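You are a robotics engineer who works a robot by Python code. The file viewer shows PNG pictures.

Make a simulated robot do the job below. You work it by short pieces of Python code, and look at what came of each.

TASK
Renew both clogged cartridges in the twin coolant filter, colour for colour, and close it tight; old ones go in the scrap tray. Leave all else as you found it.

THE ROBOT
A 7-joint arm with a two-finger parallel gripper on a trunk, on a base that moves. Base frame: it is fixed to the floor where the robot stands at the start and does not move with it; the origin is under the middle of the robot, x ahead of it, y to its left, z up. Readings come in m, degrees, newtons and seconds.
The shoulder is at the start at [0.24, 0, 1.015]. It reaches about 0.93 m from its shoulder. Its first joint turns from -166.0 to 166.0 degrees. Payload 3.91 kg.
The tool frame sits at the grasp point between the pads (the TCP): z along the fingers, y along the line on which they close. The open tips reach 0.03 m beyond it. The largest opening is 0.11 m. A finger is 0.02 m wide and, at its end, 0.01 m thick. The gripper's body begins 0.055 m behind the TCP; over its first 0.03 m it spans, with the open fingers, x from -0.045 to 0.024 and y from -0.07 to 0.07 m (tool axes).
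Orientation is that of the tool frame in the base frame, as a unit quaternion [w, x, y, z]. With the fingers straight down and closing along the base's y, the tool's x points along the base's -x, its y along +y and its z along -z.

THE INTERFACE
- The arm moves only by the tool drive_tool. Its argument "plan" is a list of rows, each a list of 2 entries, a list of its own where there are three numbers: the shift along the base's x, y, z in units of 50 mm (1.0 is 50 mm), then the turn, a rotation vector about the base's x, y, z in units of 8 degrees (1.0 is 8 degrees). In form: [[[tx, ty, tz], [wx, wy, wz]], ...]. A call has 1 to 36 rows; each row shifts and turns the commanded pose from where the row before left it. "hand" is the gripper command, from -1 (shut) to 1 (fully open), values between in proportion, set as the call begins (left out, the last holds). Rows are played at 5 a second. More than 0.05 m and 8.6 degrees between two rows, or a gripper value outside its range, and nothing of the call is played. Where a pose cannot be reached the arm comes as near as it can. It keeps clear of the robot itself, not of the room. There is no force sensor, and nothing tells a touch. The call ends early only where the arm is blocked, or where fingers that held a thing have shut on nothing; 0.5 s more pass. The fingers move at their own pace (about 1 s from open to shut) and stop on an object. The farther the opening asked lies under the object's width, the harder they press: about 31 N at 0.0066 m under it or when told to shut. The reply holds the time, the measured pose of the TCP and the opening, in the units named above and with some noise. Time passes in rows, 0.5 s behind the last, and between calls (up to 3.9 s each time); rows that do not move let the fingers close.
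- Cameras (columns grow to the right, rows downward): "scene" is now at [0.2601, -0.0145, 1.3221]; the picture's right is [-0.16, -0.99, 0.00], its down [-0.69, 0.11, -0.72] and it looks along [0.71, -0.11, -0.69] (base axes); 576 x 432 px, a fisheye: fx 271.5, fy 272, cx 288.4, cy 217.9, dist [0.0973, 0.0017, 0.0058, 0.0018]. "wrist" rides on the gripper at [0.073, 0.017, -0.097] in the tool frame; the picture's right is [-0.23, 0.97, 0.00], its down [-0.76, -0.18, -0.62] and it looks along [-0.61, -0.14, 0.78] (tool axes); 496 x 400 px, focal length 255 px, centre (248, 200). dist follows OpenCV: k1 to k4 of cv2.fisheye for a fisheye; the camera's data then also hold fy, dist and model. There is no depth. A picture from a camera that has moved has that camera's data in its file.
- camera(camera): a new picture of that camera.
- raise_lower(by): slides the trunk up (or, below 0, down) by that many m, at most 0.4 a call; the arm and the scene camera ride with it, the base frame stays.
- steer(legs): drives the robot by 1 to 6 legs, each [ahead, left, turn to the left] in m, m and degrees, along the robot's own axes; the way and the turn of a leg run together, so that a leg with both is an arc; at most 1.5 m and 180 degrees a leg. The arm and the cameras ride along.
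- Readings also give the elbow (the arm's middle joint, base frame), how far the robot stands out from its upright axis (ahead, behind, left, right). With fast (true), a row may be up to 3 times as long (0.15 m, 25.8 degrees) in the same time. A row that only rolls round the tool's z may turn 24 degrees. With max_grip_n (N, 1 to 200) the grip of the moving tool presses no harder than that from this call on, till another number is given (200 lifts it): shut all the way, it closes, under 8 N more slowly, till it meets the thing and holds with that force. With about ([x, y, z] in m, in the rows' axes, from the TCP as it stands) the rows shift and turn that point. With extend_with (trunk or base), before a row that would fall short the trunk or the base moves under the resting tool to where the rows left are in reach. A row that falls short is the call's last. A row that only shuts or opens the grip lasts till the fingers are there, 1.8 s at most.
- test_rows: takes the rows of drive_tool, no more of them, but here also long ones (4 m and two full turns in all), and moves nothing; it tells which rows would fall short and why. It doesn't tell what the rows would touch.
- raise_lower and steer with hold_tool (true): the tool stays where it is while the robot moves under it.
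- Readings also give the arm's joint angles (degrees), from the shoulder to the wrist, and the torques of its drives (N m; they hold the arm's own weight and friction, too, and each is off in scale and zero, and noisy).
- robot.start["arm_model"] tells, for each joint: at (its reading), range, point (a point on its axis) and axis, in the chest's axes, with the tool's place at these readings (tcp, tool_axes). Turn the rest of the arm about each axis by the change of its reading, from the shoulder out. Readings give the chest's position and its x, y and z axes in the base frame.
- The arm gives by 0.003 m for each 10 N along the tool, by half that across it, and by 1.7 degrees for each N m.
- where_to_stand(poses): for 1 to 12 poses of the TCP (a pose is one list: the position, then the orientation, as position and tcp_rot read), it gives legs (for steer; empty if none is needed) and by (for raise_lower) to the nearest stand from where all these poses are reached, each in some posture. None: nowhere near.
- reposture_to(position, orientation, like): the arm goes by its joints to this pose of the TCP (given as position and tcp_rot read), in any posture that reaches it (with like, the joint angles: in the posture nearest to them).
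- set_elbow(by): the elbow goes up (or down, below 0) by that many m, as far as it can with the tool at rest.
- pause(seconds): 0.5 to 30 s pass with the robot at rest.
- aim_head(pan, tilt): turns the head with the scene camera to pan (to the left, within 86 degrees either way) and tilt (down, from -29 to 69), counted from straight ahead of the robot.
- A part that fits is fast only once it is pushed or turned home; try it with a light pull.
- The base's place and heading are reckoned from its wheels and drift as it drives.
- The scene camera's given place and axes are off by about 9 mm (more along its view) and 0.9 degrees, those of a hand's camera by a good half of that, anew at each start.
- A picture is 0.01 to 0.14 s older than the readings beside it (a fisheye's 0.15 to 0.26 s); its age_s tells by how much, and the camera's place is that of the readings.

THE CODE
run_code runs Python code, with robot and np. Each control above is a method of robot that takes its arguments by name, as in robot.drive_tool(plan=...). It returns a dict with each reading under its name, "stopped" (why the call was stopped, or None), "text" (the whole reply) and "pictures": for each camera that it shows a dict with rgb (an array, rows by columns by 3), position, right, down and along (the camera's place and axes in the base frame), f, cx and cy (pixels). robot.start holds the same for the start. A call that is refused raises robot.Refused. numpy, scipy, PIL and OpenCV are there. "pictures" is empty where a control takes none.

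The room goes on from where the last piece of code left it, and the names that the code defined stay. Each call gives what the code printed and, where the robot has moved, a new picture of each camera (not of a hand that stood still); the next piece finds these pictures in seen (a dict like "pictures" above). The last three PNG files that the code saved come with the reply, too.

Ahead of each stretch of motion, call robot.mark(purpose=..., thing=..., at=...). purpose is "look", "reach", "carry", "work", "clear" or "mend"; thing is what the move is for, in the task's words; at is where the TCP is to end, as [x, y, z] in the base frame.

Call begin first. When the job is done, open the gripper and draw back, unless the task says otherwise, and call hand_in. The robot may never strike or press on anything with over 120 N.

Request:
begin()

```text
The code runs in /workdir/runs/start0.
t: 0.0
position: [0.5455, -0.1029, 1.0795]
tcp_rot: [0.0, 0.0, 1.0, 0.0]
grip_width: 0.11
joint angles: [-46.4, 106.8, 53.3, 120.2, 55.0, 110.3, 94.1]
joint torques: [0.29, 13.72, -4.97, -2.54, -0.11, 0.04, -0.04]
elbow: [0.4917, 0.2264, 1.1391]
trunk travel left (down, up): [-0.53, 0.152]
robot x, y, heading: [0.0045, -0.0018, 0.1]
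stands out: [0.594, 0.34, 0.34, 0.34]
chest position: [0.1399, -0.0004, 1.0144]
chest axes: [[1.0, 0.0, 0.0], [0.0, 1.0, 0.0], [0.0, 0.0, 1.0]]
head pan, tilt: [-9.2, 44.0]
at 0 s; pictures: scene, wrist
```

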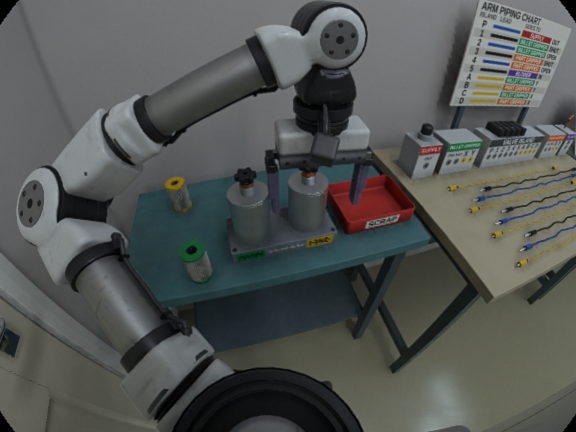

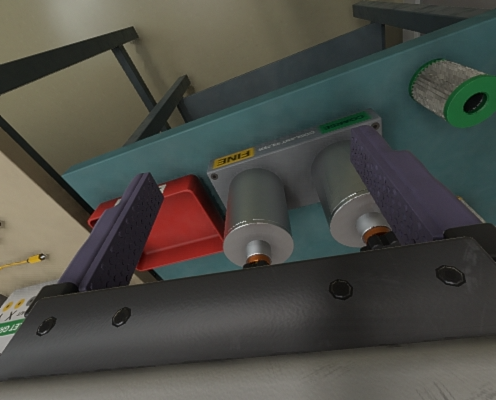

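```python
from PIL import Image
import cv2, json
s=robot.start
print(s.keys())
print(s['text'])
print(s['arm_model'])
for k,p in s['pictures'].items():
    print(k,{a:b for a,b in p.items() if a!='rgb'})
def crop(p,box,sc,name):
    im=Image.fromarray(p['rgb'] if isinstance(p,dict) else p).crop(box)
    im=im.resize((im.width*sc,im.height*sc),Image.BICUBIC); im.save(name)
crop(s['pictures']['scene'],(150,130,440,310),4,'a.png')
crop(s['pictures']['wrist'],(80,40,496,300),3,'b.png')
```

```text
dict_keys(['stopped', 'text', 't', 'position', 'tcp_rot', 'grip_width', 'joint angles', 'joint torques', 'elbow', 'trunk travel left (down, up)', 'robot x, y, heading', 'stands out', 'chest position', 'chest axes', 'head pan, tilt', 'pictures', 'arm_model'])
t: 0.0
position: [0.5455, -0.1029, 1.0795]
tcp_rot: [0.0, 0.0, 1.0, 0.0]
grip_width: 0.11
joint angles: [-46.4, 106.8, 53.3, 120.2, 55.0, 110.3, 94.1]
joint torques: [0.29, 13.72, -4.97, -2.54, -0.11, 0.04, -0.04]
elbow: [0.4917, 0.2264, 1.1391]
trunk travel left (down, up): [-0.53, 0.152]
robot x, y, heading: [0.0045, -0.0018, 0.1]
stands out: [0.594, 0.34, 0.34, 0.34]
chest position: [0.1399, -0.0004, 1.0144]
chest axes: [[1.0, 0.0, 0.0], [0.0, 1.0, 0.0], [0.0, 0.0, 1.0]]
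head pan, tilt: [-9.2, 44.0]
{'at': [-46.42, 106.84, 53.34, 120.24, 54.98, 110.35, 94.07], 'range': [[-164.0, 164.0], [-66.0, 124.0], [-147.0, 147.0], [2.0, 147.0], [-164.0, 164.0], [-115.0, 115.0], [-172.0, 172.0]], 'point': [[0.1, 0.0, 0.1], [0.1, 0.0, 0.0], [0.1713, 0.0749, 0.0313], [0.3538, 0.2257, 0.1245], [0.3898, 0.127, 0.1835], [0.4061, -0.102, 0.2686], [0.4061, -0.102, 0.1986]], 'axis': [[0.0, 0.0, -1.0], [0.7244, -0.6894, 0.0], [0.6598, 0.6933, 0.2898], [0.5927, -0.2432, -0.7678], [0.0666, -0.9352, 0.3477], [0.9975, 0.0711, 0.0002], [0.0002, 0.0, -1.0]], 'slides': [False, False, False, False, False, False, False], 'tcp': [0.4062, -0.102, 0.0636], 'tool_axes': [[-1.0, -0.0001, -0.0002], [-0.0001, 1.0, 0.0], [0.0002, 0.0, -1.0]]}
scene {'position': array([ 0.2601, -0.0145,  1.3221]), 'right': array([-0.1595, -0.9872,  0.    ]), 'down': array([-0.6856,  0.1108, -0.7195]), 'along': array([ 0.7103, -0.1147, -0.6945]), 'f': 271.5, 'cx': 288.4, 'cy': 217.9, 'fy': 272.0, 'dist': array([0.0973, 0.0017, 0.0058, 0.0018]), 'model': 'fisheye', 'age_s': 0.227}
wrist {'position': array([ 0.4731, -0.0847,  1.176 ]), 'right': array([ 0.2262,  0.9741, -0.    ]), 'down': array([ 0.7617, -0.1768,  0.6233]), 'along': array([ 0.6072, -0.141 , -0.782 ]), 'f': 254.7, 'cx': 248.0, 'cy': 200.0, 'age_s': 0.051}
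at 0 s; pictures: a.png, b.png
```

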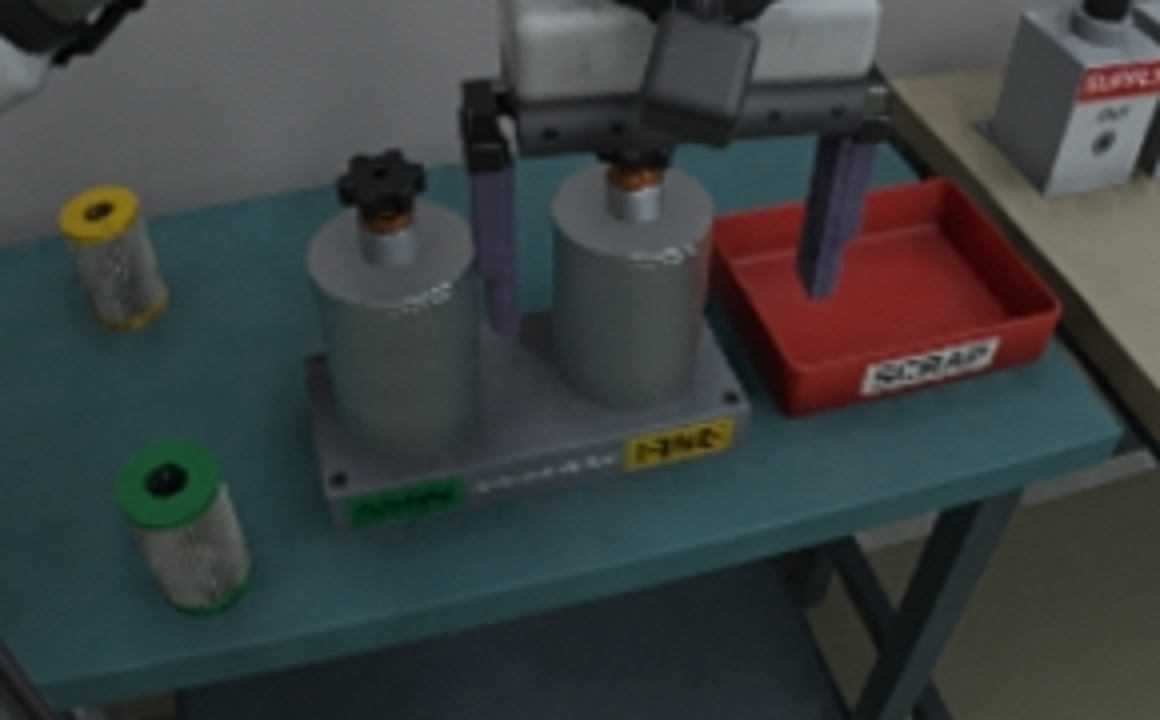

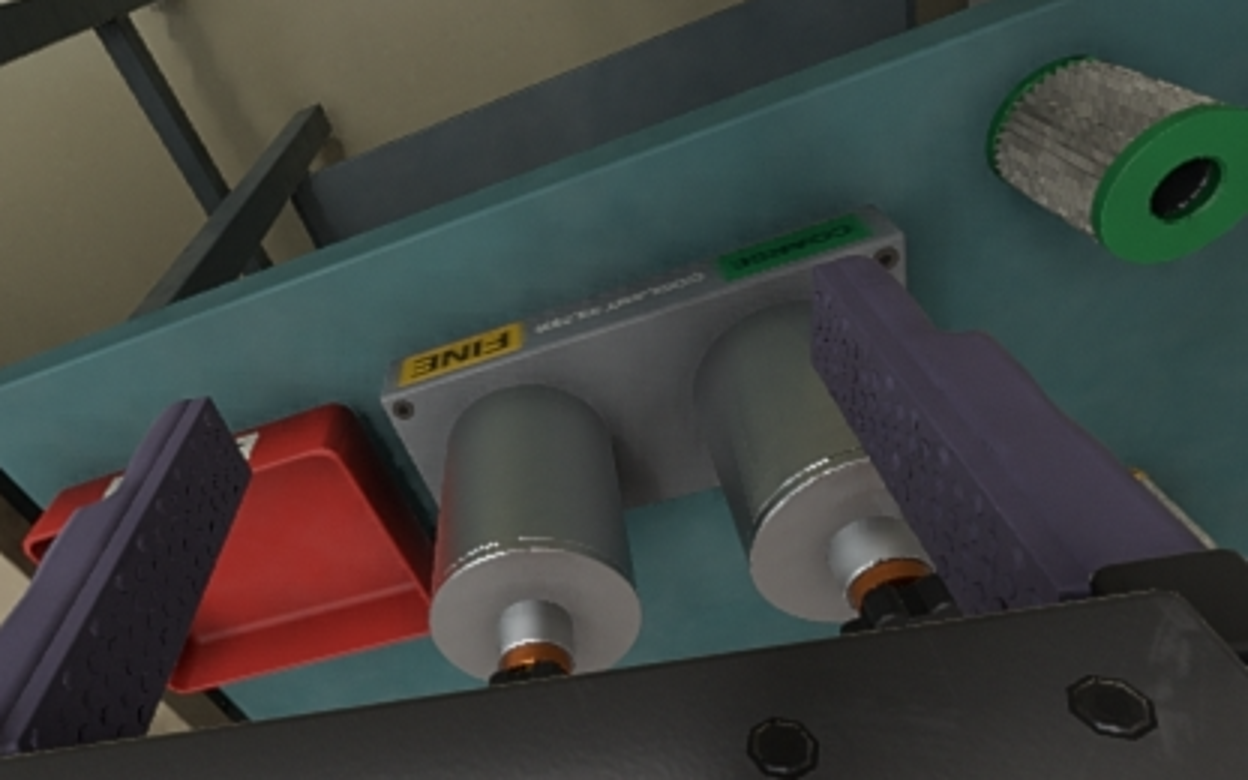

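```python
from scipy.spatial.transform import Rotation as Rot
def ray(p,u,v):
    if p.get('model')=='fisheye':
        K=np.array([[p['f'],0,p['cx']],[0,p['fy'],p['cy']],[0,0,1.]])
        xy=cv2.fisheye.undistortPoints(np.array([[[u,v]]],float),K,np.array(p['dist'],float))[0,0]
    else:
        xy=np.array([(u-p['cx'])/p['f'],(v-p['cy'])/p['f']])
    d=xy[0]*np.array(p['right'])+xy[1]*np.array(p['down'])+np.array(p['along'])
    return np.array(p['position']),d/np.linalg.norm(d)
def proj(p,P):
    P=np.atleast_2d(P)-np.array(p['position'])
    c=np.stack([P@p['right'],P@p['down'],P@p['along']],1)
    if p.get('model')=='fisheye':
        r=np.hypot(c[:,0],c[:,1]); th=np.arctan2(r,c[:,2]); k=p['dist']
        td=th*(1+k[0]*th**2+k[1]*th**4+k[2]*th**6+k[3]*th**8)
        return np.stack([p['cx']+p['f']*td*c[:,0]/r,p['cy']+p['fy']*td*c[:,1]/r],1)
    return np.stack([p['cx']+p['f']*c[:,0]/c[:,2],p['cy']+p['f']*c[:,1]/c[:,2]],1)
def onz(p,u,v,z):
    o,d=ray(p,u,v); return o+d*(z-o[2])/d[2]
def tri(obs):
    A=np.zeros((3,3));b=np.zeros(3);R=[]
    for p,u,v in obs:
        o,d=ray(p,u,v);M=np.eye(3)-np.outer(d,d);A+=M;b+=M@o;R.append((o,M))
    X=np.linalg.solve(A,b)
    return X.round(4),[round(float(np.linalg.norm(M@(X-o))),4) for o,M in R]
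def snap(cam,n=6):
    ps=[robot.camera(camera=cam)['pictures'][cam] for i in range(n)]
    p=dict(ps[-1]); p['rgb']=np.mean([q['rgb'].astype(float) for q in ps],0).round().astype(np.uint8)
    for k in ('position','right','down','along'): p[k]=np.mean([q[k] for q in ps],0)
    return p
from PIL import ImageDraw
def view(p,box,sc,name,pts=None,gain=1.0,grid=10):
    a=np.clip(p['rgb'].astype(float)*gain,0,255).astype(np.uint8)
    im=Image.fromarray(a).crop(box); im=im.resize((im.width*sc,im.height*sc),Image.BICUBIC)
    d=ImageDraw.Draw(im)
    if grid:
        for u in range((box[0]//grid+1)*grid,box[2],grid):
            x=(u-box[0]+.5)*sc; d.line([x,0,x,8],fill='yellow'); d.text((x-8,10),str(u),fill='yellow')
        for v in range((box[1]//grid+1)*grid,box[3],grid):
            y=(v-box[1]+.5)*sc; d.line([0,y,8,y],fill='yellow'); d.text((10,y-5),str(v),fill='yellow')
    if pts is not None:
        for u,v in proj(p,pts):
            x=(u-box[0]+.5)*sc;y=(v-box[1]+.5)*sc; d.ellipse([x-1,y-1,x+1,y+1],fill='magenta')
    im.save(name)
S0=snap('scene');W0=snap('wrist')
r=robot.camera(camera='scene');print(r['text'])
view(S0,(210,150,350,270),8,'a.png',gain=1.6)
view(W0,(190,100,410,280),6,'b.png',gain=1.5)
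```

```text
taken
at 0 s; pictures: a.png, b.png
```

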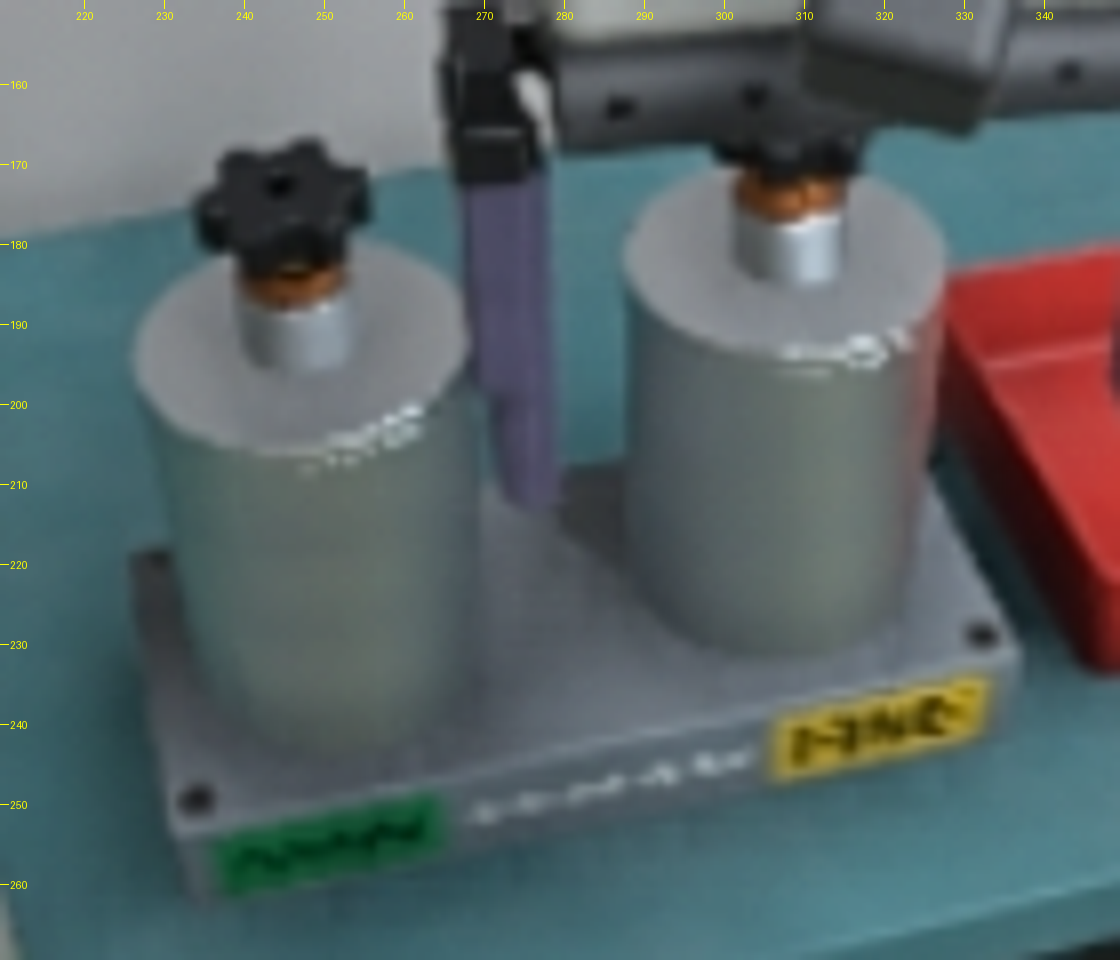

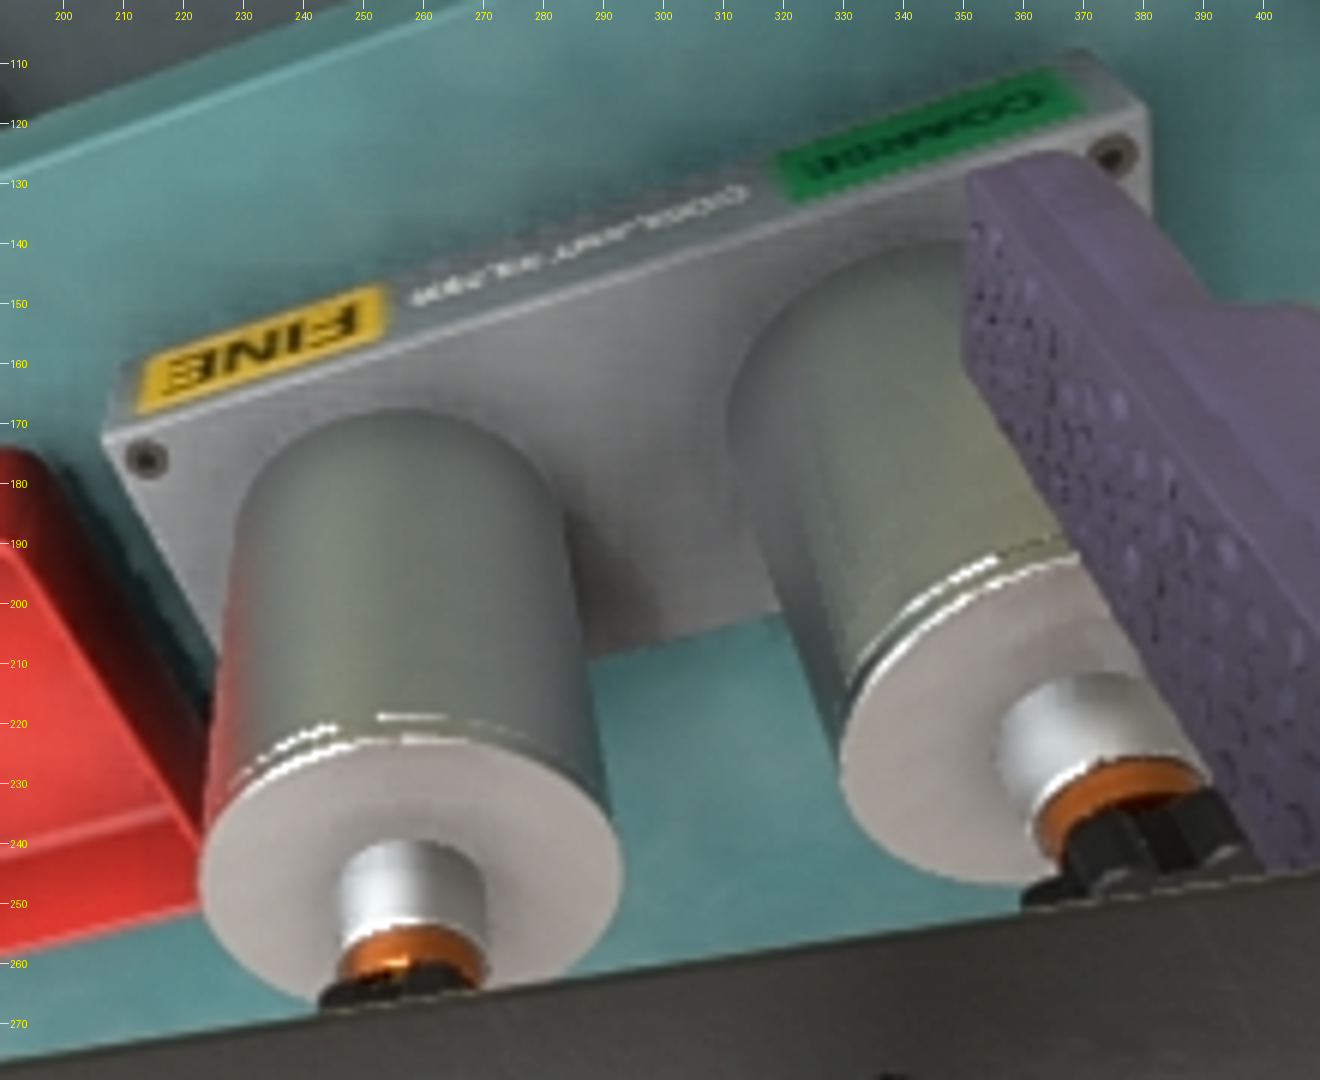

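```python
def sv(x,y): return (S0,210+x/8-.5,150+y/8-.5)
def wv(x,y): return (W0,190+x/6-.5,100+y/6-.5)
print('screwL',tri([sv(197,800),wv(1112,157)]))
print('screwR',tri([sv(981,635),wv(146,460)]))
print('cornerL',tri([sv(174,832),wv(1147,103)]))
print('cornerR',tri([sv(1018,655),wv(103,438)]))
print('bottomL',tri([sv(197,903),wv(1083,50)]))
print('yel BL',tri([sv(775,785),wv(385,285)]))
print('yel TR',tri([sv(992,675),wv(133,413)]))
print('bowlR top',tri([sv(785,257),wv(411,868)]))
print('green top',tri([(S0,150+167/4-.5,130+480/4-.5),(W0,80+1186/3-.5,40+190/3-.5)]))
view(S0,(150,165,240,295),8,'a.png',gain=1.6)
view(W0,(396,40,496,140),8,'b.png',gain=1.5)
view(S0,(100,100,470,330),3,'c.png',gain=1.6,grid=20)
```

```text
screwL (array([0.6257, 0.0375, 0.887 ]), [0.0041, 0.0041])
screwR (array([ 0.6308, -0.1657,  0.9136]), [0.0013, 0.0013])
cornerL (array([0.6163, 0.0436, 0.8864]), [0.0042, 0.0042])
cornerR (array([ 0.6268, -0.1748,  0.9084]), [0.0018, 0.0018])
bottomL (array([0.6151, 0.0419, 0.8578]), [0.0041, 0.0041])
yel BL (array([ 0.6254, -0.1126,  0.8698]), [0.0002, 0.0002])
yel TR (array([ 0.6247, -0.1678,  0.9043]), [0.0016, 0.0016])
bowlR top (array([ 0.614 , -0.1069,  1.0519]), [0.0034, 0.0034])
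green top (array([0.6061, 0.1173, 0.9226]), [0.0047, 0.0047])
at 0 s; pictures: a.png, b.png, c.png
```

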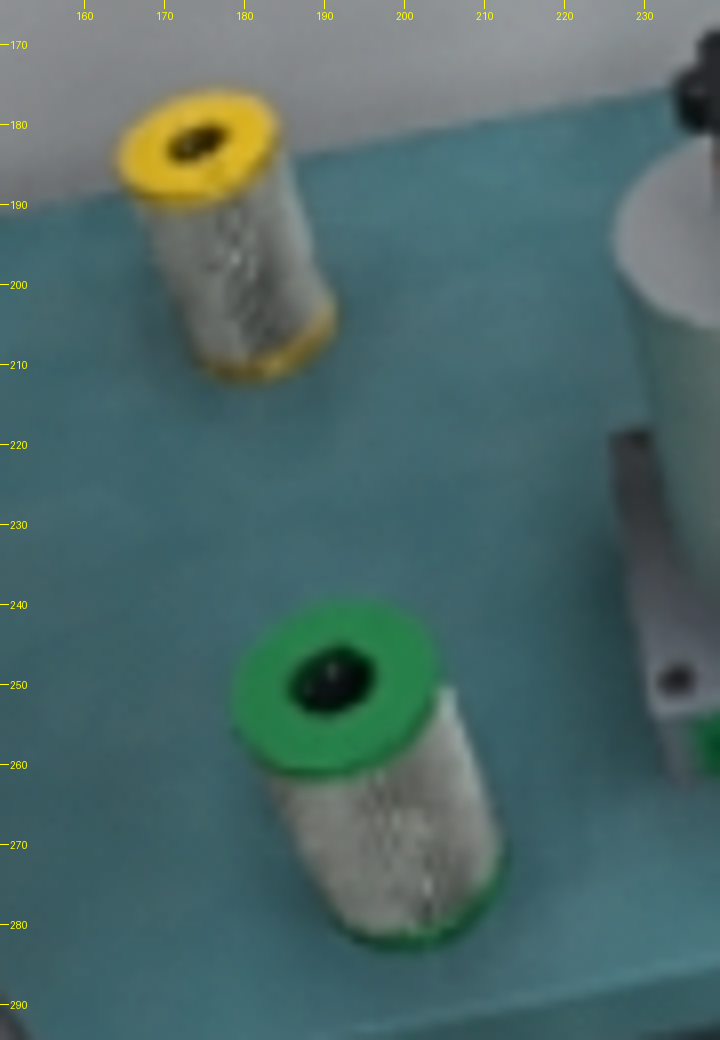

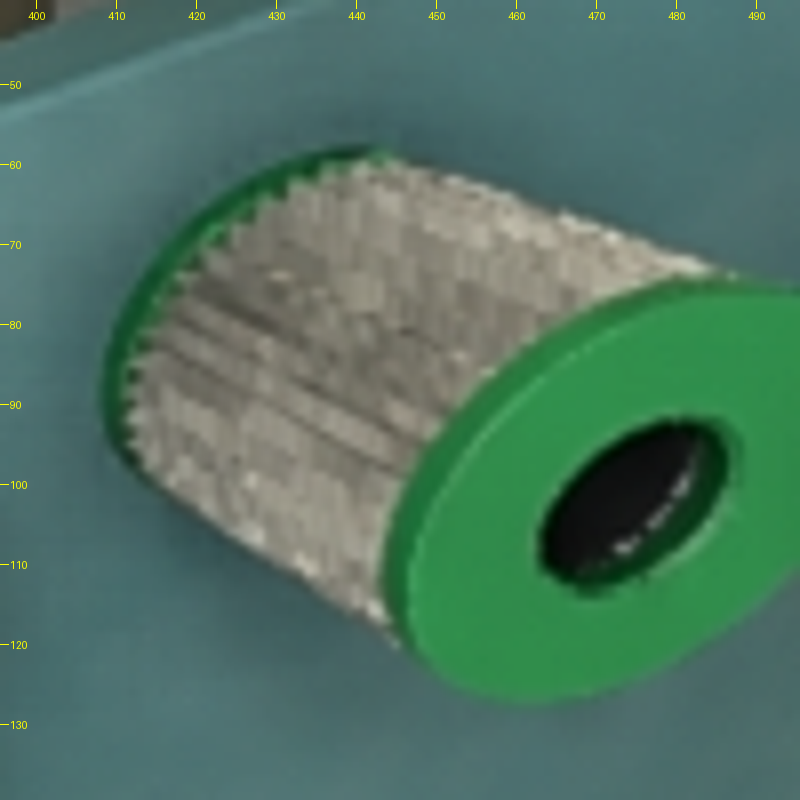

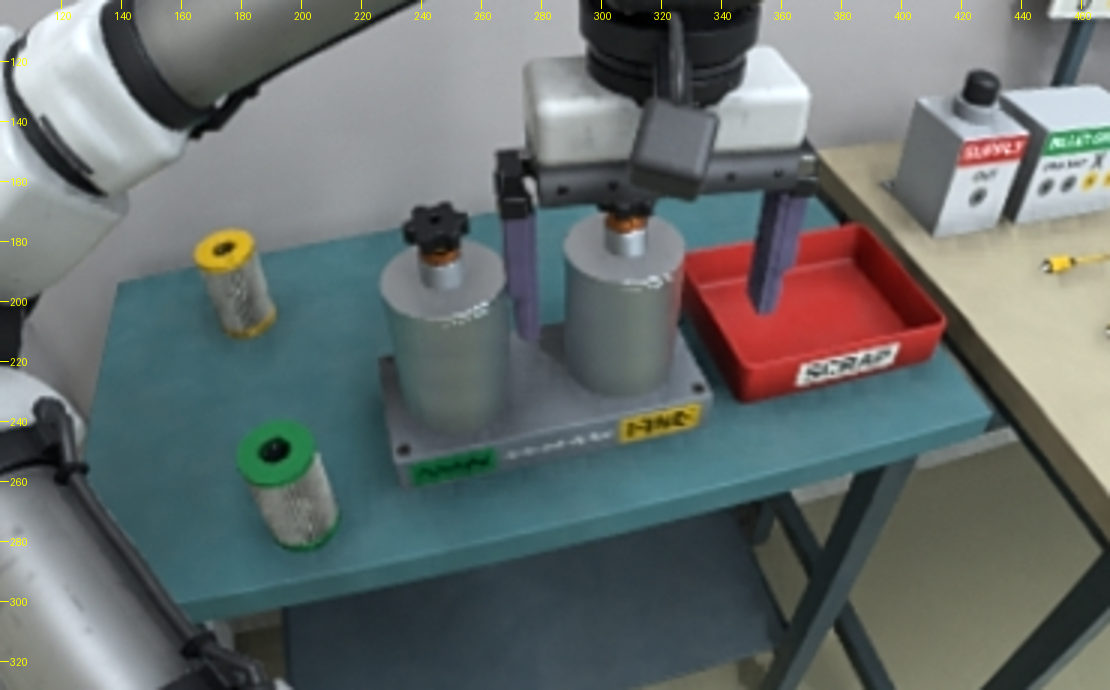

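```python
def Rq(q): return Rot.from_quat([q[1],q[2],q[3],q[0]]).as_matrix()
def qR(R):
    q=Rot.from_matrix(R).as_quat(); return [q[3],q[0],q[1],q[2]]
print(r.keys())
P0=np.array(s['position']);R0=Rq(s['tcp_rot'])
tips=np.array([[x,y,z] for x in(-.01,.01) for y in(-.055,.055,-.065,.065) for z in (0.03,0.0,-0.03)])
pts=P0+tips@R0.T
view(W0,(30,100,496,330),3,'a.png',pts=pts,gain=1.6,grid=20)
view(S0,(250,130,390,220),8,'b.png',pts=pts,gain=1.6)
for z in (0.86,0.88,0.90):
    a=onz(*sv(197,800),z);b=onz(*sv(981,635),z);c=onz(*wv(1112,157),z);d=onz(*wv(146,460),z)
    print(z,a.round(3),b.round(3),c.round(3),d.round(3),np.linalg.norm(a-b),np.linalg.norm(c-d))
for z in (0.98,1.0,1.02,1.04): print(z,onz(*sv(280,185),z),onz(*sv(300,347),z))
print(onz(*sv(335,660),0.88))
print(robot.where_to_stand(poses=[[0.68,0,1.2,0,0,1,0],[0.68,-0.13,1.2,0,0,1,0],[0.8,0.2,0.9,0,0,1,0],[0.6,0.12,0.88,0,0,1,0],[0.7,-0.3,0.9,0,0,1,0]])['text'])
```

```text
dict_keys(['stopped', 'text', 'taken', 'pictures'])
0.86 [0.653 0.044 0.86 ] [ 0.679 -0.187  0.86 ] [0.636 0.045 0.86 ] [ 0.663 -0.181  0.86 ] 0.23232672756433545 0.2272641096022711
0.88 [0.636 0.041 0.88 ] [ 0.661 -0.18   0.88 ] [0.626 0.037 0.88 ] [ 0.651 -0.175  0.88 ] 0.2222714699333319 0.21288030519706408
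0.9 [0.619 0.039 0.9  ] [ 0.643 -0.172  0.9  ] [0.616 0.029 0.9  ] [ 0.639 -0.168  0.9  ] 0.21221621230232843 0.19849650079185702
0.98 [0.76860892 0.00239161 0.98      ] [6.95138362e-01 4.91790945e-05 9.80000000e-01]
1.0 [0.73888025 0.00140408 1.        ] [ 6.69704959e-01 -8.01401385e-04  1.00000000e+00]
1.02 [7.09151574e-01 4.16556209e-04 1.02000000e+00] [ 0.64427156 -0.00165198  1.02      ]
1.04 [ 6.79422903e-01 -5.70968201e-04  1.04000000e+00] [ 0.61883815 -0.00250256  1.04      ]
[0.68073197 0.00143241 0.88      ]
legs: [[0.075, 0.0, 0.0]]
by: 0.0
at 0 s; pictures: scene, wrist, a.png, b.png
```

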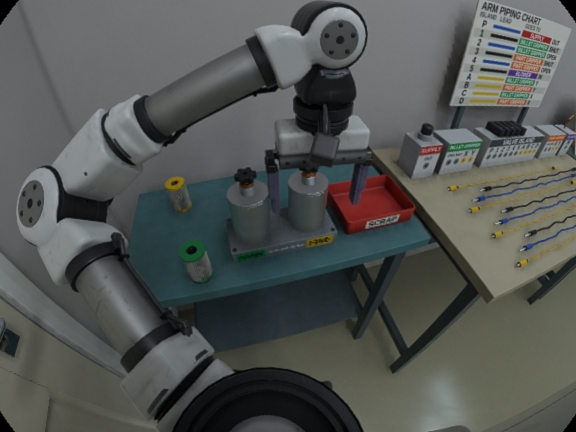

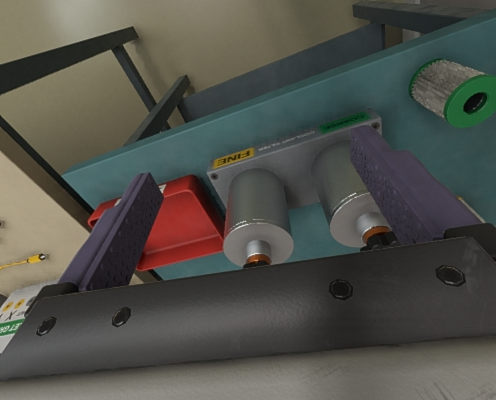

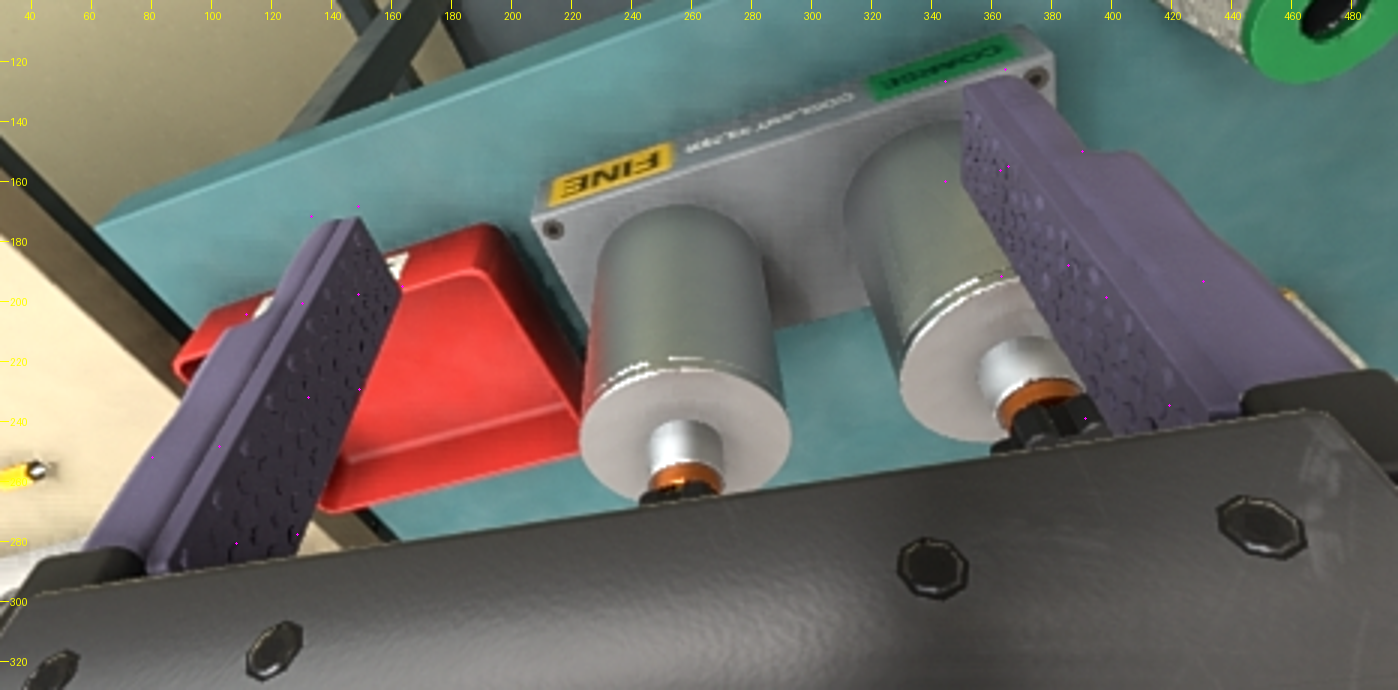

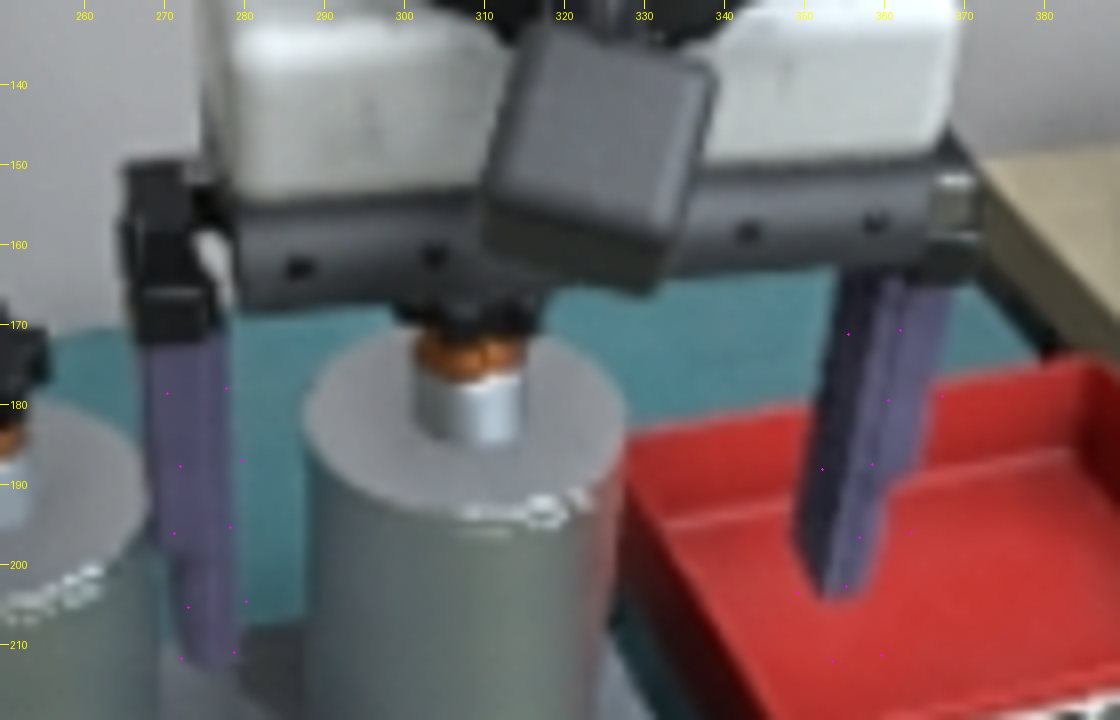

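```python
def trows(P,pts):
    rows=[];P=np.array(P)
    for q in pts:
        rows.append([list((np.array(q)-P)/0.05),[0,0,0]]);P=np.array(q)
    return rows
print(robot.test_rows(plan=trows(P0,[[0.72,0,1.1],[0.72,0,1.15],[0.72,0,1.2],[0.74,-0.14,1.15],[0.86,0.2,0.88]]))['text'])
for z in (0.78,0.81,0.84):
    print(z,[onz(S0,u,v-6,z).round(3)[:2] for u,v in [(139,194),(157,304),(430,237),(369,164),(182,205),(201,273),(348,233),(413,219)]])
```

```text
would fall short: row 3 (row 3: joint 2, 6 at its end (1 is at the shoulder); short by 0.007 m and 0.0 degrees; another posture of the arm reaches the last pose; with extend_with the robot looks for a place from which the rows are in reach)
0.78 [array([1.049, 0.394]), array([0.598, 0.242]), array([ 0.694, -0.503]), array([ 1.095, -0.467]), array([0.956, 0.221]), array([0.676, 0.139]), array([ 0.752, -0.264]), array([ 0.775, -0.487])]
0.81 [array([1.006, 0.372]), array([0.579, 0.228]), array([ 0.67 , -0.476]), array([ 1.049, -0.442]), array([0.917, 0.208]), array([0.653, 0.13 ]), array([ 0.724, -0.25 ]), array([ 0.746, -0.461])]
0.84 [array([0.962, 0.349]), array([0.56 , 0.214]), array([ 0.646, -0.449]), array([ 1.003, -0.417]), array([0.879, 0.195]), array([0.63 , 0.122]), array([ 0.697, -0.236]), array([ 0.718, -0.435])]
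at 0 s; pictures: scene, wrist
```

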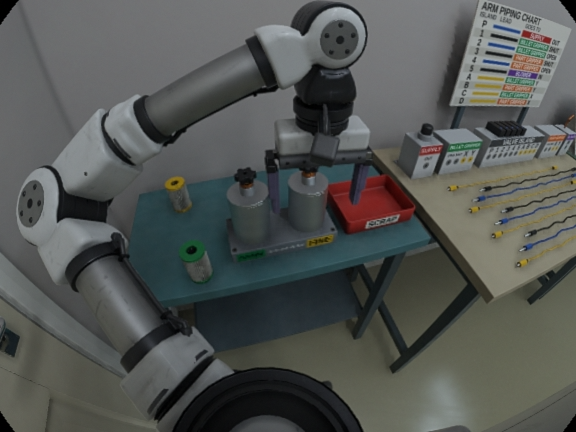

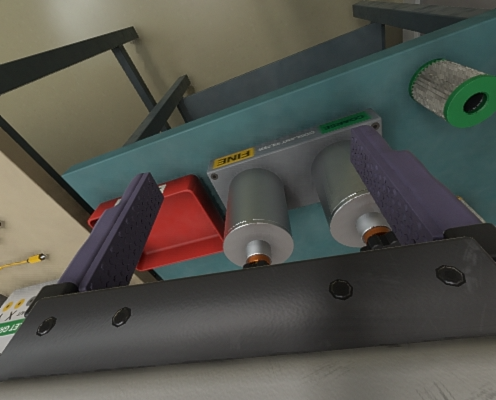

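```python
from scipy.optimize import least_squares
AM=s['arm_model']
def fk(q):
    R=np.eye(3);t=np.zeros(3)
    for i in range(7):
        Ri=Rot.from_rotvec(np.array(AM['axis'][i])*np.radians(q[i]-AM['at'][i])).as_matrix();p=np.array(AM['point'][i])
        t=t+R@(p-Ri@p);R=R@Ri
    return R@np.array(AM['tcp'])+t,R@np.array(AM['tool_axes']).T
lo,hi=np.array(AM['range']).T
def ik(P,R,chest,q0):
    def f(q):
        p,RR=fk(q)
        return np.r_[(p+chest-P)*1000,Rot.from_matrix(RR@R.T).as_rotvec()*300,(q-q0)*0.003,np.maximum(0,abs(q[5])-95)*0.03,np.maximum(0,q[1]-110)*0.03]
    o=least_squares(f,np.clip(q0,lo+.1,hi-.1),bounds=(lo,hi));return o.x.round(0),np.linalg.norm(o.fun[:6]).round(1)
for dx,dz in [(0,0.12),(0.08,0.12),(0.08,0.15)]:
    print(dx,dz)
    for P in [[0.72,0,1.2],[0.74,-0.14,1.2],[0.72,0,1.0],[0.92,0.21,0.87],[0.65,0.13,0.87],[0.65,0.13,1.12],[0.8,-0.35,0.9],[0.9,0,0.83]]:
        print(P,ik(np.array(P),R0,np.array([0.14+dx,0,1.015+dz]),np.array(AM['at'])))
```

```text
0 0.12
[0.72, 0, 1.2] (array([-53., 117.,  74.,  92.,  62., 103., 133.]), np.float64(0.0))
[0.74, -0.14, 1.2] (array([-32., 117.,  78.,  83.,  64., 103., 122.]), np.float64(0.0))
[0.72, 0, 1.0] (array([-54.,  95.,  83., 107.,  83.,  95., 126.]), np.float64(0.0))
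[0.92, 0.21, 0.87] (array([-39.,  87.,  95.,  45.,  90.,  83., 172.]), np.float64(21.3))
[0.65, 0.13, 0.87] (array([-76.,  87.,  98., 117.,  96.,  84., 138.]), np.float64(0.0))
[0.65, 0.13, 1.12] (array([-77., 111.,  75., 110.,  65.,  96., 143.]), np.float64(0.0))
[0.8, -0.35, 0.9] (array([  2.,  87.,  90.,  59.,  92.,  88., 118.]), np.float64(0.0))
[0.9, 0, 0.83] (array([-29.,  82.,  93.,  57.,  95.,  83., 151.]), np.float64(0.0))
0.08 0.12
[0.72, 0, 1.2] (array([-63., 116.,  66., 108.,  57., 103., 126.]), np.float64(0.0))
[0.74, -0.14, 1.2] (array([-39., 117.,  70., 100.,  59., 103., 111.]), np.float64(0.0))
[0.72, 0, 1.0] (array([-62.,  94.,  81., 123.,  81.,  95., 118.]), np.float64(0.0))
[0.92, 0.21, 0.87] (array([-53.,  85.,  93.,  67.,  93.,  86., 166.]), np.float64(0.0))
[0.65, 0.13, 0.87] (array([-87.,  89., 100., 132.,  97.,  83., 135.]), np.float64(0.0))
[0.65, 0.13, 1.12] (array([-90., 110.,  68., 124.,  61.,  96., 140.]), np.float64(0.0))
[0.8, -0.35, 0.9] (array([ -4.,  87.,  91.,  81.,  93.,  89., 104.]), np.float64(0.0))
[0.9, 0, 0.83] (array([-42.,  82.,  96.,  82.,  97.,  83., 138.]), np.float64(0.0))
0.08 0.15
[0.72, 0, 1.2] (array([-63., 114.,  68., 111.,  59., 100., 124.]), np.float64(0.0))
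[0.74, -0.14, 1.2] (array([-39., 115.,  72., 103.,  62., 100., 110.]), np.float64(0.0))
[0.72, 0, 1.0] (array([-62.,  90.,  84., 124.,  86.,  95., 118.]), np.float64(0.0))
[0.92, 0.21, 0.87] (array([-53.,  83.,  94.,  66.,  94.,  83., 166.]), np.float64(0.0))
[0.65, 0.13, 0.87] (array([-86.,  89., 105., 130., 101.,  79., 135.]), np.float64(0.0))
[0.65, 0.13, 1.12] (array([-89., 106.,  70., 126.,  66.,  96., 139.]), np.float64(0.0))
[0.8, -0.35, 0.9] (array([ -4.,  84.,  92.,  80.,  95.,  87., 104.]), np.float64(0.0))
[0.9, 0, 0.83] (array([-41.,  80.,  98.,  81.,  98.,  80., 139.]), np.float64(0.0))
at 0 s; pictures: none, as the robot has not moved
```

```python
V=[dict(S=S0,W=W0,P=P0,R=R0,r=s)]
last=s
def show(r):
    global last
    last=r
    print('stopped',r['stopped'],'| pos',r['position'],'rot',r['tcp_rot'],'w',r['grip_width'],'\n  q',r['joint angles'],'tq',r['joint torques'],'chest',r['chest position'],'t',r['t'])
def rec(r=None,n=5):
    r=r or last
    V.append(dict(S=snap('scene',n),W=snap('wrist',n),P=np.array(r['position']),R=Rq(r['tcp_rot']),r=r));print('view',len(V)-1);return V[-1]
robot.mark(purpose='reach',thing='knob of the green (coarse) filter bowl',at=[0.625,-0.103,1.19])
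show(robot.raise_lower(by=0.11));rec()
show(robot.steer(legs=[[0.08,0,0]]));rec()
print(last['text'])
view(V[1]['W'],(160,100,420,340),5,'a.png',gain=1.5)
view(V[2]['W'],(160,60,420,300),5,'b.png',gain=1.5)
```

```text
stopped None | pos [0.5457, -0.1015, 1.1889] rot [0.0, 0.0, 1.0, 0.0] w 0.11 
  q [-46.4, 106.8, 53.4, 120.3, 55.0, 110.4, 94.1] tq [0.5, 14.41, -5.15, -2.65, -0.2, 0.12, -0.02] chest [0.1405, -0.0003, 1.1246] t 1.9
view 1
stopped None | pos [0.6254, -0.103, 1.1887] rot [0.0, 0.0, 1.0, 0.0] w 0.11 
  q [-46.4, 106.8, 53.3, 120.2, 55.0, 110.4, 94.1] tq [0.24, 13.72, -4.98, -2.7, -0.16, 0.07, -0.03] chest [0.2194, 0.0013, 1.1249] t 3.2
view 2
t: 3.2
position: [0.6254, -0.103, 1.1887]
tcp_rot: [0.0, 0.0, 1.0, 0.0]
grip_width: 0.11
joint angles: [-46.4, 106.8, 53.3, 120.2, 55.0, 110.4, 94.1]
joint torques: [0.24, 13.72, -4.98, -2.7, -0.16, 0.07, -0.03]
elbow: [0.5689, 0.2281, 1.2499]
trunk travel left (down, up): [-0.64, 0.042]
robot x, y, heading: [0.0768, 0.0043, -0.1]
stands out: [0.595, 0.34, 0.34, 0.34]
chest position: [0.2194, 0.0013, 1.1249]
chest axes: [[1.0, -0.0002, -0.0008], [0.0002, 1.0, 0.0], [0.0008, 0.0, 1.0]]
head pan, tilt: [-9.2, 44.0]
at 3 s; pictures: scene, wrist, a.png, b.png
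```

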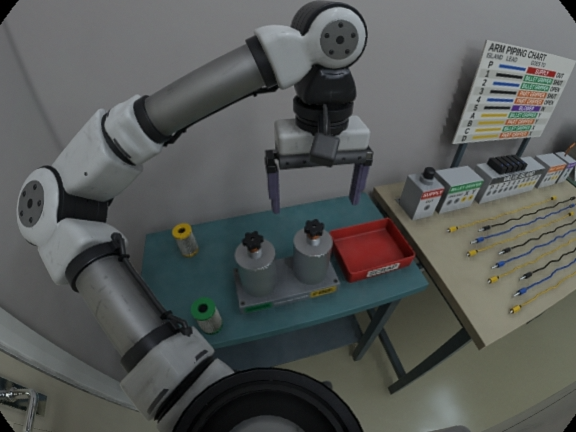

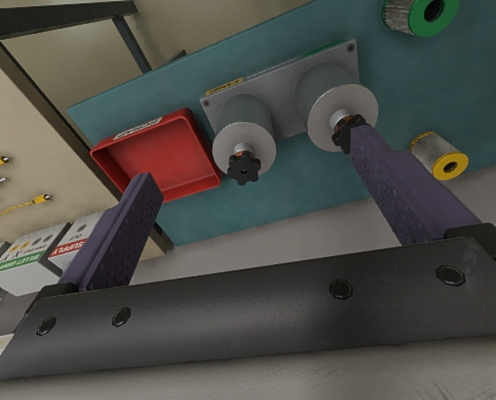

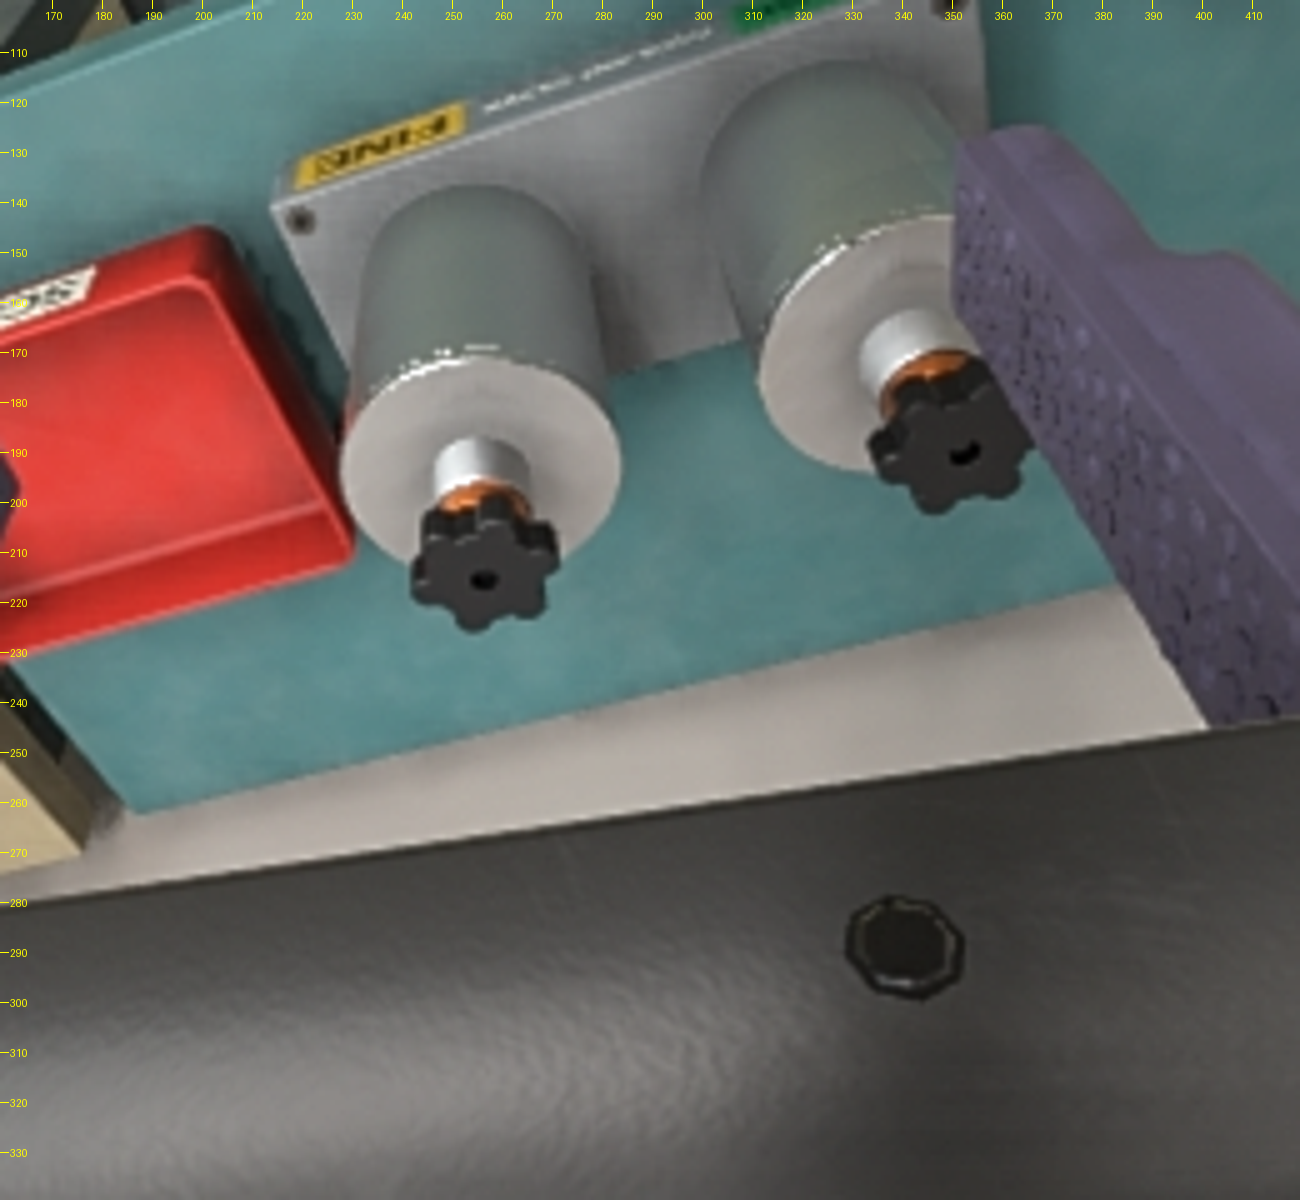

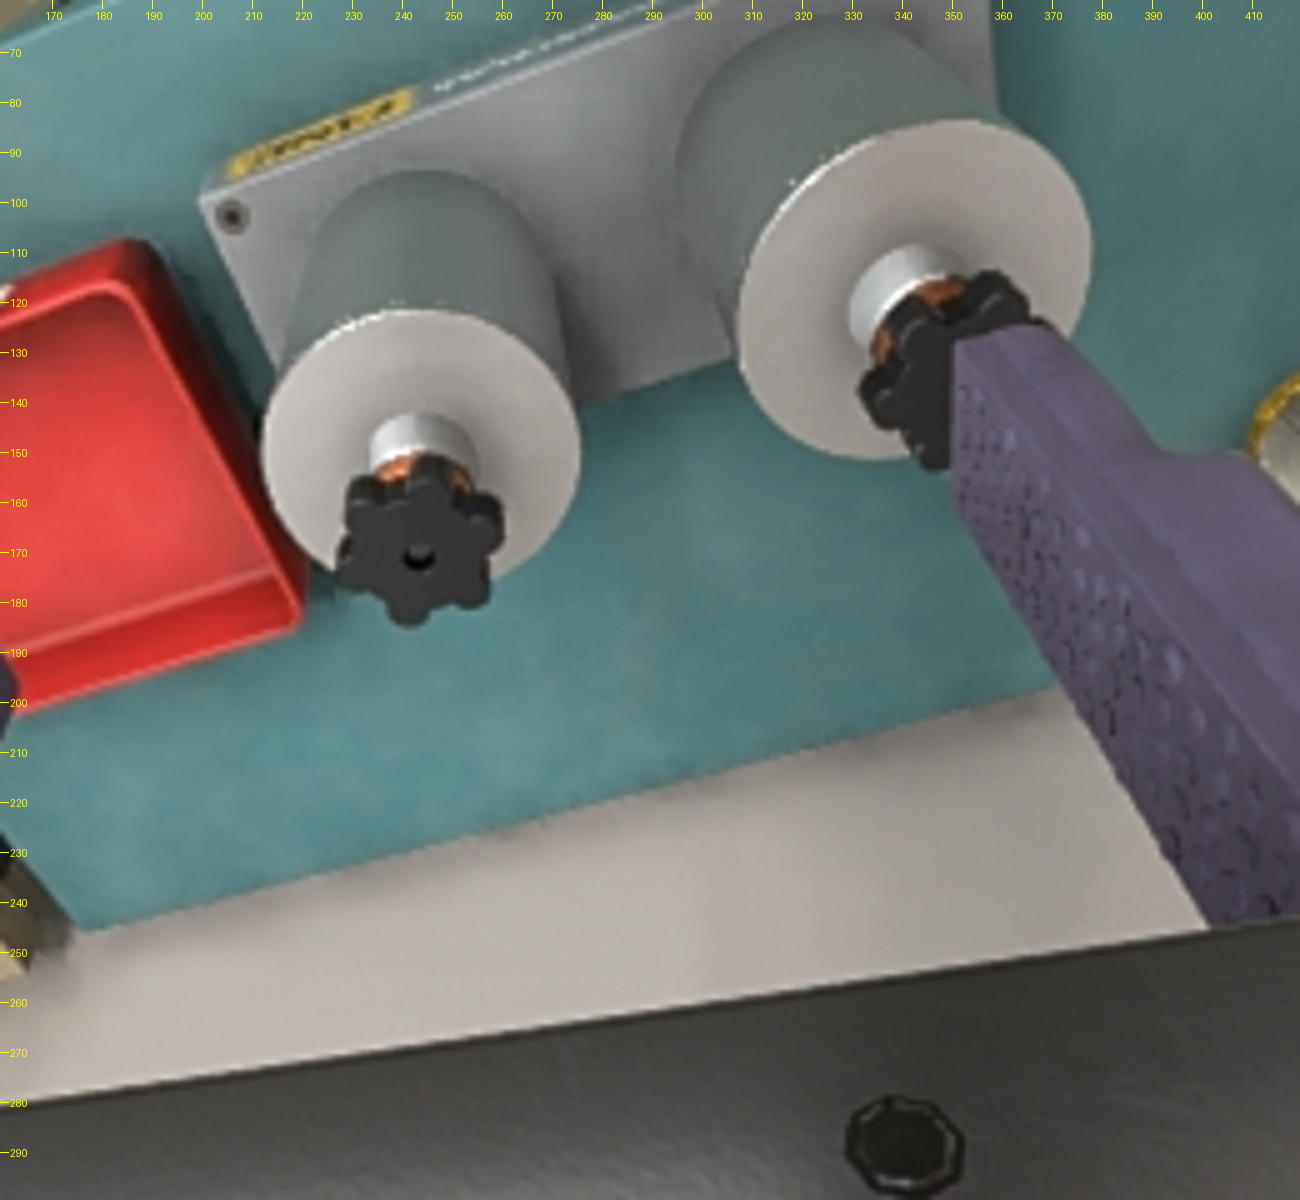

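```python
for i in range(3): print(robot.camera(camera='wrist')['pictures']['wrist']['position'])
def blob(p,u,v,rad=3):
    g=p['rgb'].astype(float).max(2)
    for it in range(4):
        u0,v0=int(round(u)),int(round(v));R_=int(np.ceil(rad))+1
        ys,xs=np.mgrid[max(0,v0-R_):min(g.shape[0],v0+R_+1),max(0,u0-R_):min(g.shape[1],u0+R_+1)]
        a=g[ys,xs];d=np.hypot(xs-u,ys-v);m=d<=rad
        bg=np.median(a[(d>rad-1)&(d<=rad+1)]);mn=a[m].min()
        w=np.clip((bg-a)/(bg-mn+1e-6)-0.25,0,0.5)*m
        u,v=(w*xs).sum()/w.sum(),(w*ys).sum()/w.sum()
    return u,v
OBS=[] # (view,cam,name,u,v)
def add(i,c,name,u,v,rad=3):
    if rad: u,v=blob(V[i][c],u,v,rad)
    OBS.append((i,c,name,u,v))
add(0,'S','sL',234.1,249.5);add(0,'S','sR',332.1,228.9);add(0,'W','sL',374.8,125.7,5);add(0,'W','sR',213.8,176.2,5)
add(0,'S','kL',244.5,172.6);add(0,'S','g',191,249.5,7);add(0,'S','y',174.2,182.2,5);add(0,'W','g',475,102.5,0)
add(1,'W','sR',219.5,143.7,4);add(1,'W','sL',348.5,100,4);add(1,'W','kL',352,190,0);add(1,'W','kR',256.3,215.3,0)
add(2,'W','sR',206,102.8,4);add(2,'W','sL',350,47,5);add(2,'W','kR',243.3,170.8,0);add(2,'W','y',450,166,8);add(2,'W','g',434,10,0)
add(2,'S','kL',252,239);add(2,'S','kR',314,226);add(2,'S','g',203,308,6);add(2,'S','y',181,230,5);add(2,'S','sL',242,302);add(2,'S','sR',335,281)
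def sheet(items,name,h=12,sc=8,ncol=7):
    tiles=[]
    for i,c,n,u,v in items:
        a=np.clip(V[i][c]['rgb']*1.8,0,255).astype(np.uint8);u0,v0=int(u)-h,int(v)-h
        im=Image.fromarray(a).crop((u0,v0,u0+2*h,v0+2*h)).resize((2*h*sc,2*h*sc),Image.BICUBIC);d=ImageDraw.Draw(im)
        x,y=(u-u0+.5)*sc,(v-v0+.5)*sc;d.ellipse([x-2,y-2,x+2,y+2],fill='magenta');d.text((2,2),f'{i}{c} {n} {u:.1f},{v:.1f}',fill='yellow');tiles.append(im)
    W=2*h*sc;o=Image.new('RGB',(W*ncol,W*((len(tiles)+ncol-1)//ncol)))
    for k,t in enumerate(tiles):o.paste(t,(k%ncol*W,k//ncol*W))
    o.save(name)
X={}
for n in ('sL','sR','kL','kR','g','y'):
    for c in 'SW':
        o=[(V[i][cc],u,v) for i,cc,nn,u,v in OBS if nn==n and cc==c]
        if len(o)>1: print(n,c,tri(o));X[n,c]=tri(o)[0]
for n in ('sL','sR','kL','g','y'):
    add(1,'S',n,*proj(V[1]['S'],X[n,'S'])[0],rad={'g':6,'y':4}.get(n,3))
add(1,'W','g',*proj(V[1]['W'],X['g','W'])[0],rad=12)
sheet(OBS,'a.png')
view(V[1]['W'],(0,0,496,400),2,'b.png',grid=50)
```

```text
[ 0.5516 -0.0846  1.285 ]
[ 0.5516 -0.0846  1.285 ]
[ 0.5516 -0.0846  1.285 ]
sL S (array([0.6669, 0.0452, 0.8433]), [0.0005, 0.0005])
sL W (array([0.6443, 0.0516, 0.8445]), [0.0001, 0.0004, 0.0005])
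sR S (array([ 0.6923, -0.1927,  0.8451]), [0.0003, 0.0003])
sR W (array([ 0.6721, -0.185 ,  0.845 ]), [0.0002, 0.0003, 0.0002])
kL S (array([7.2530e-01, 7.0000e-04, 1.0087e+00]), [0.0002, 0.0002])
kR W (array([ 0.7177, -0.129 ,  1.0101]), [0.0001, 0.0001])
g S (array([0.6385, 0.1306, 0.891 ]), [0.0008, 0.0008])
g W (array([0.6168, 0.1371, 0.8921]), [0.0007, 0.0007])
y S (array([0.8849, 0.2031, 0.8958]), [0.0008, 0.0008])
at 3 s; pictures: a.png, b.png
```

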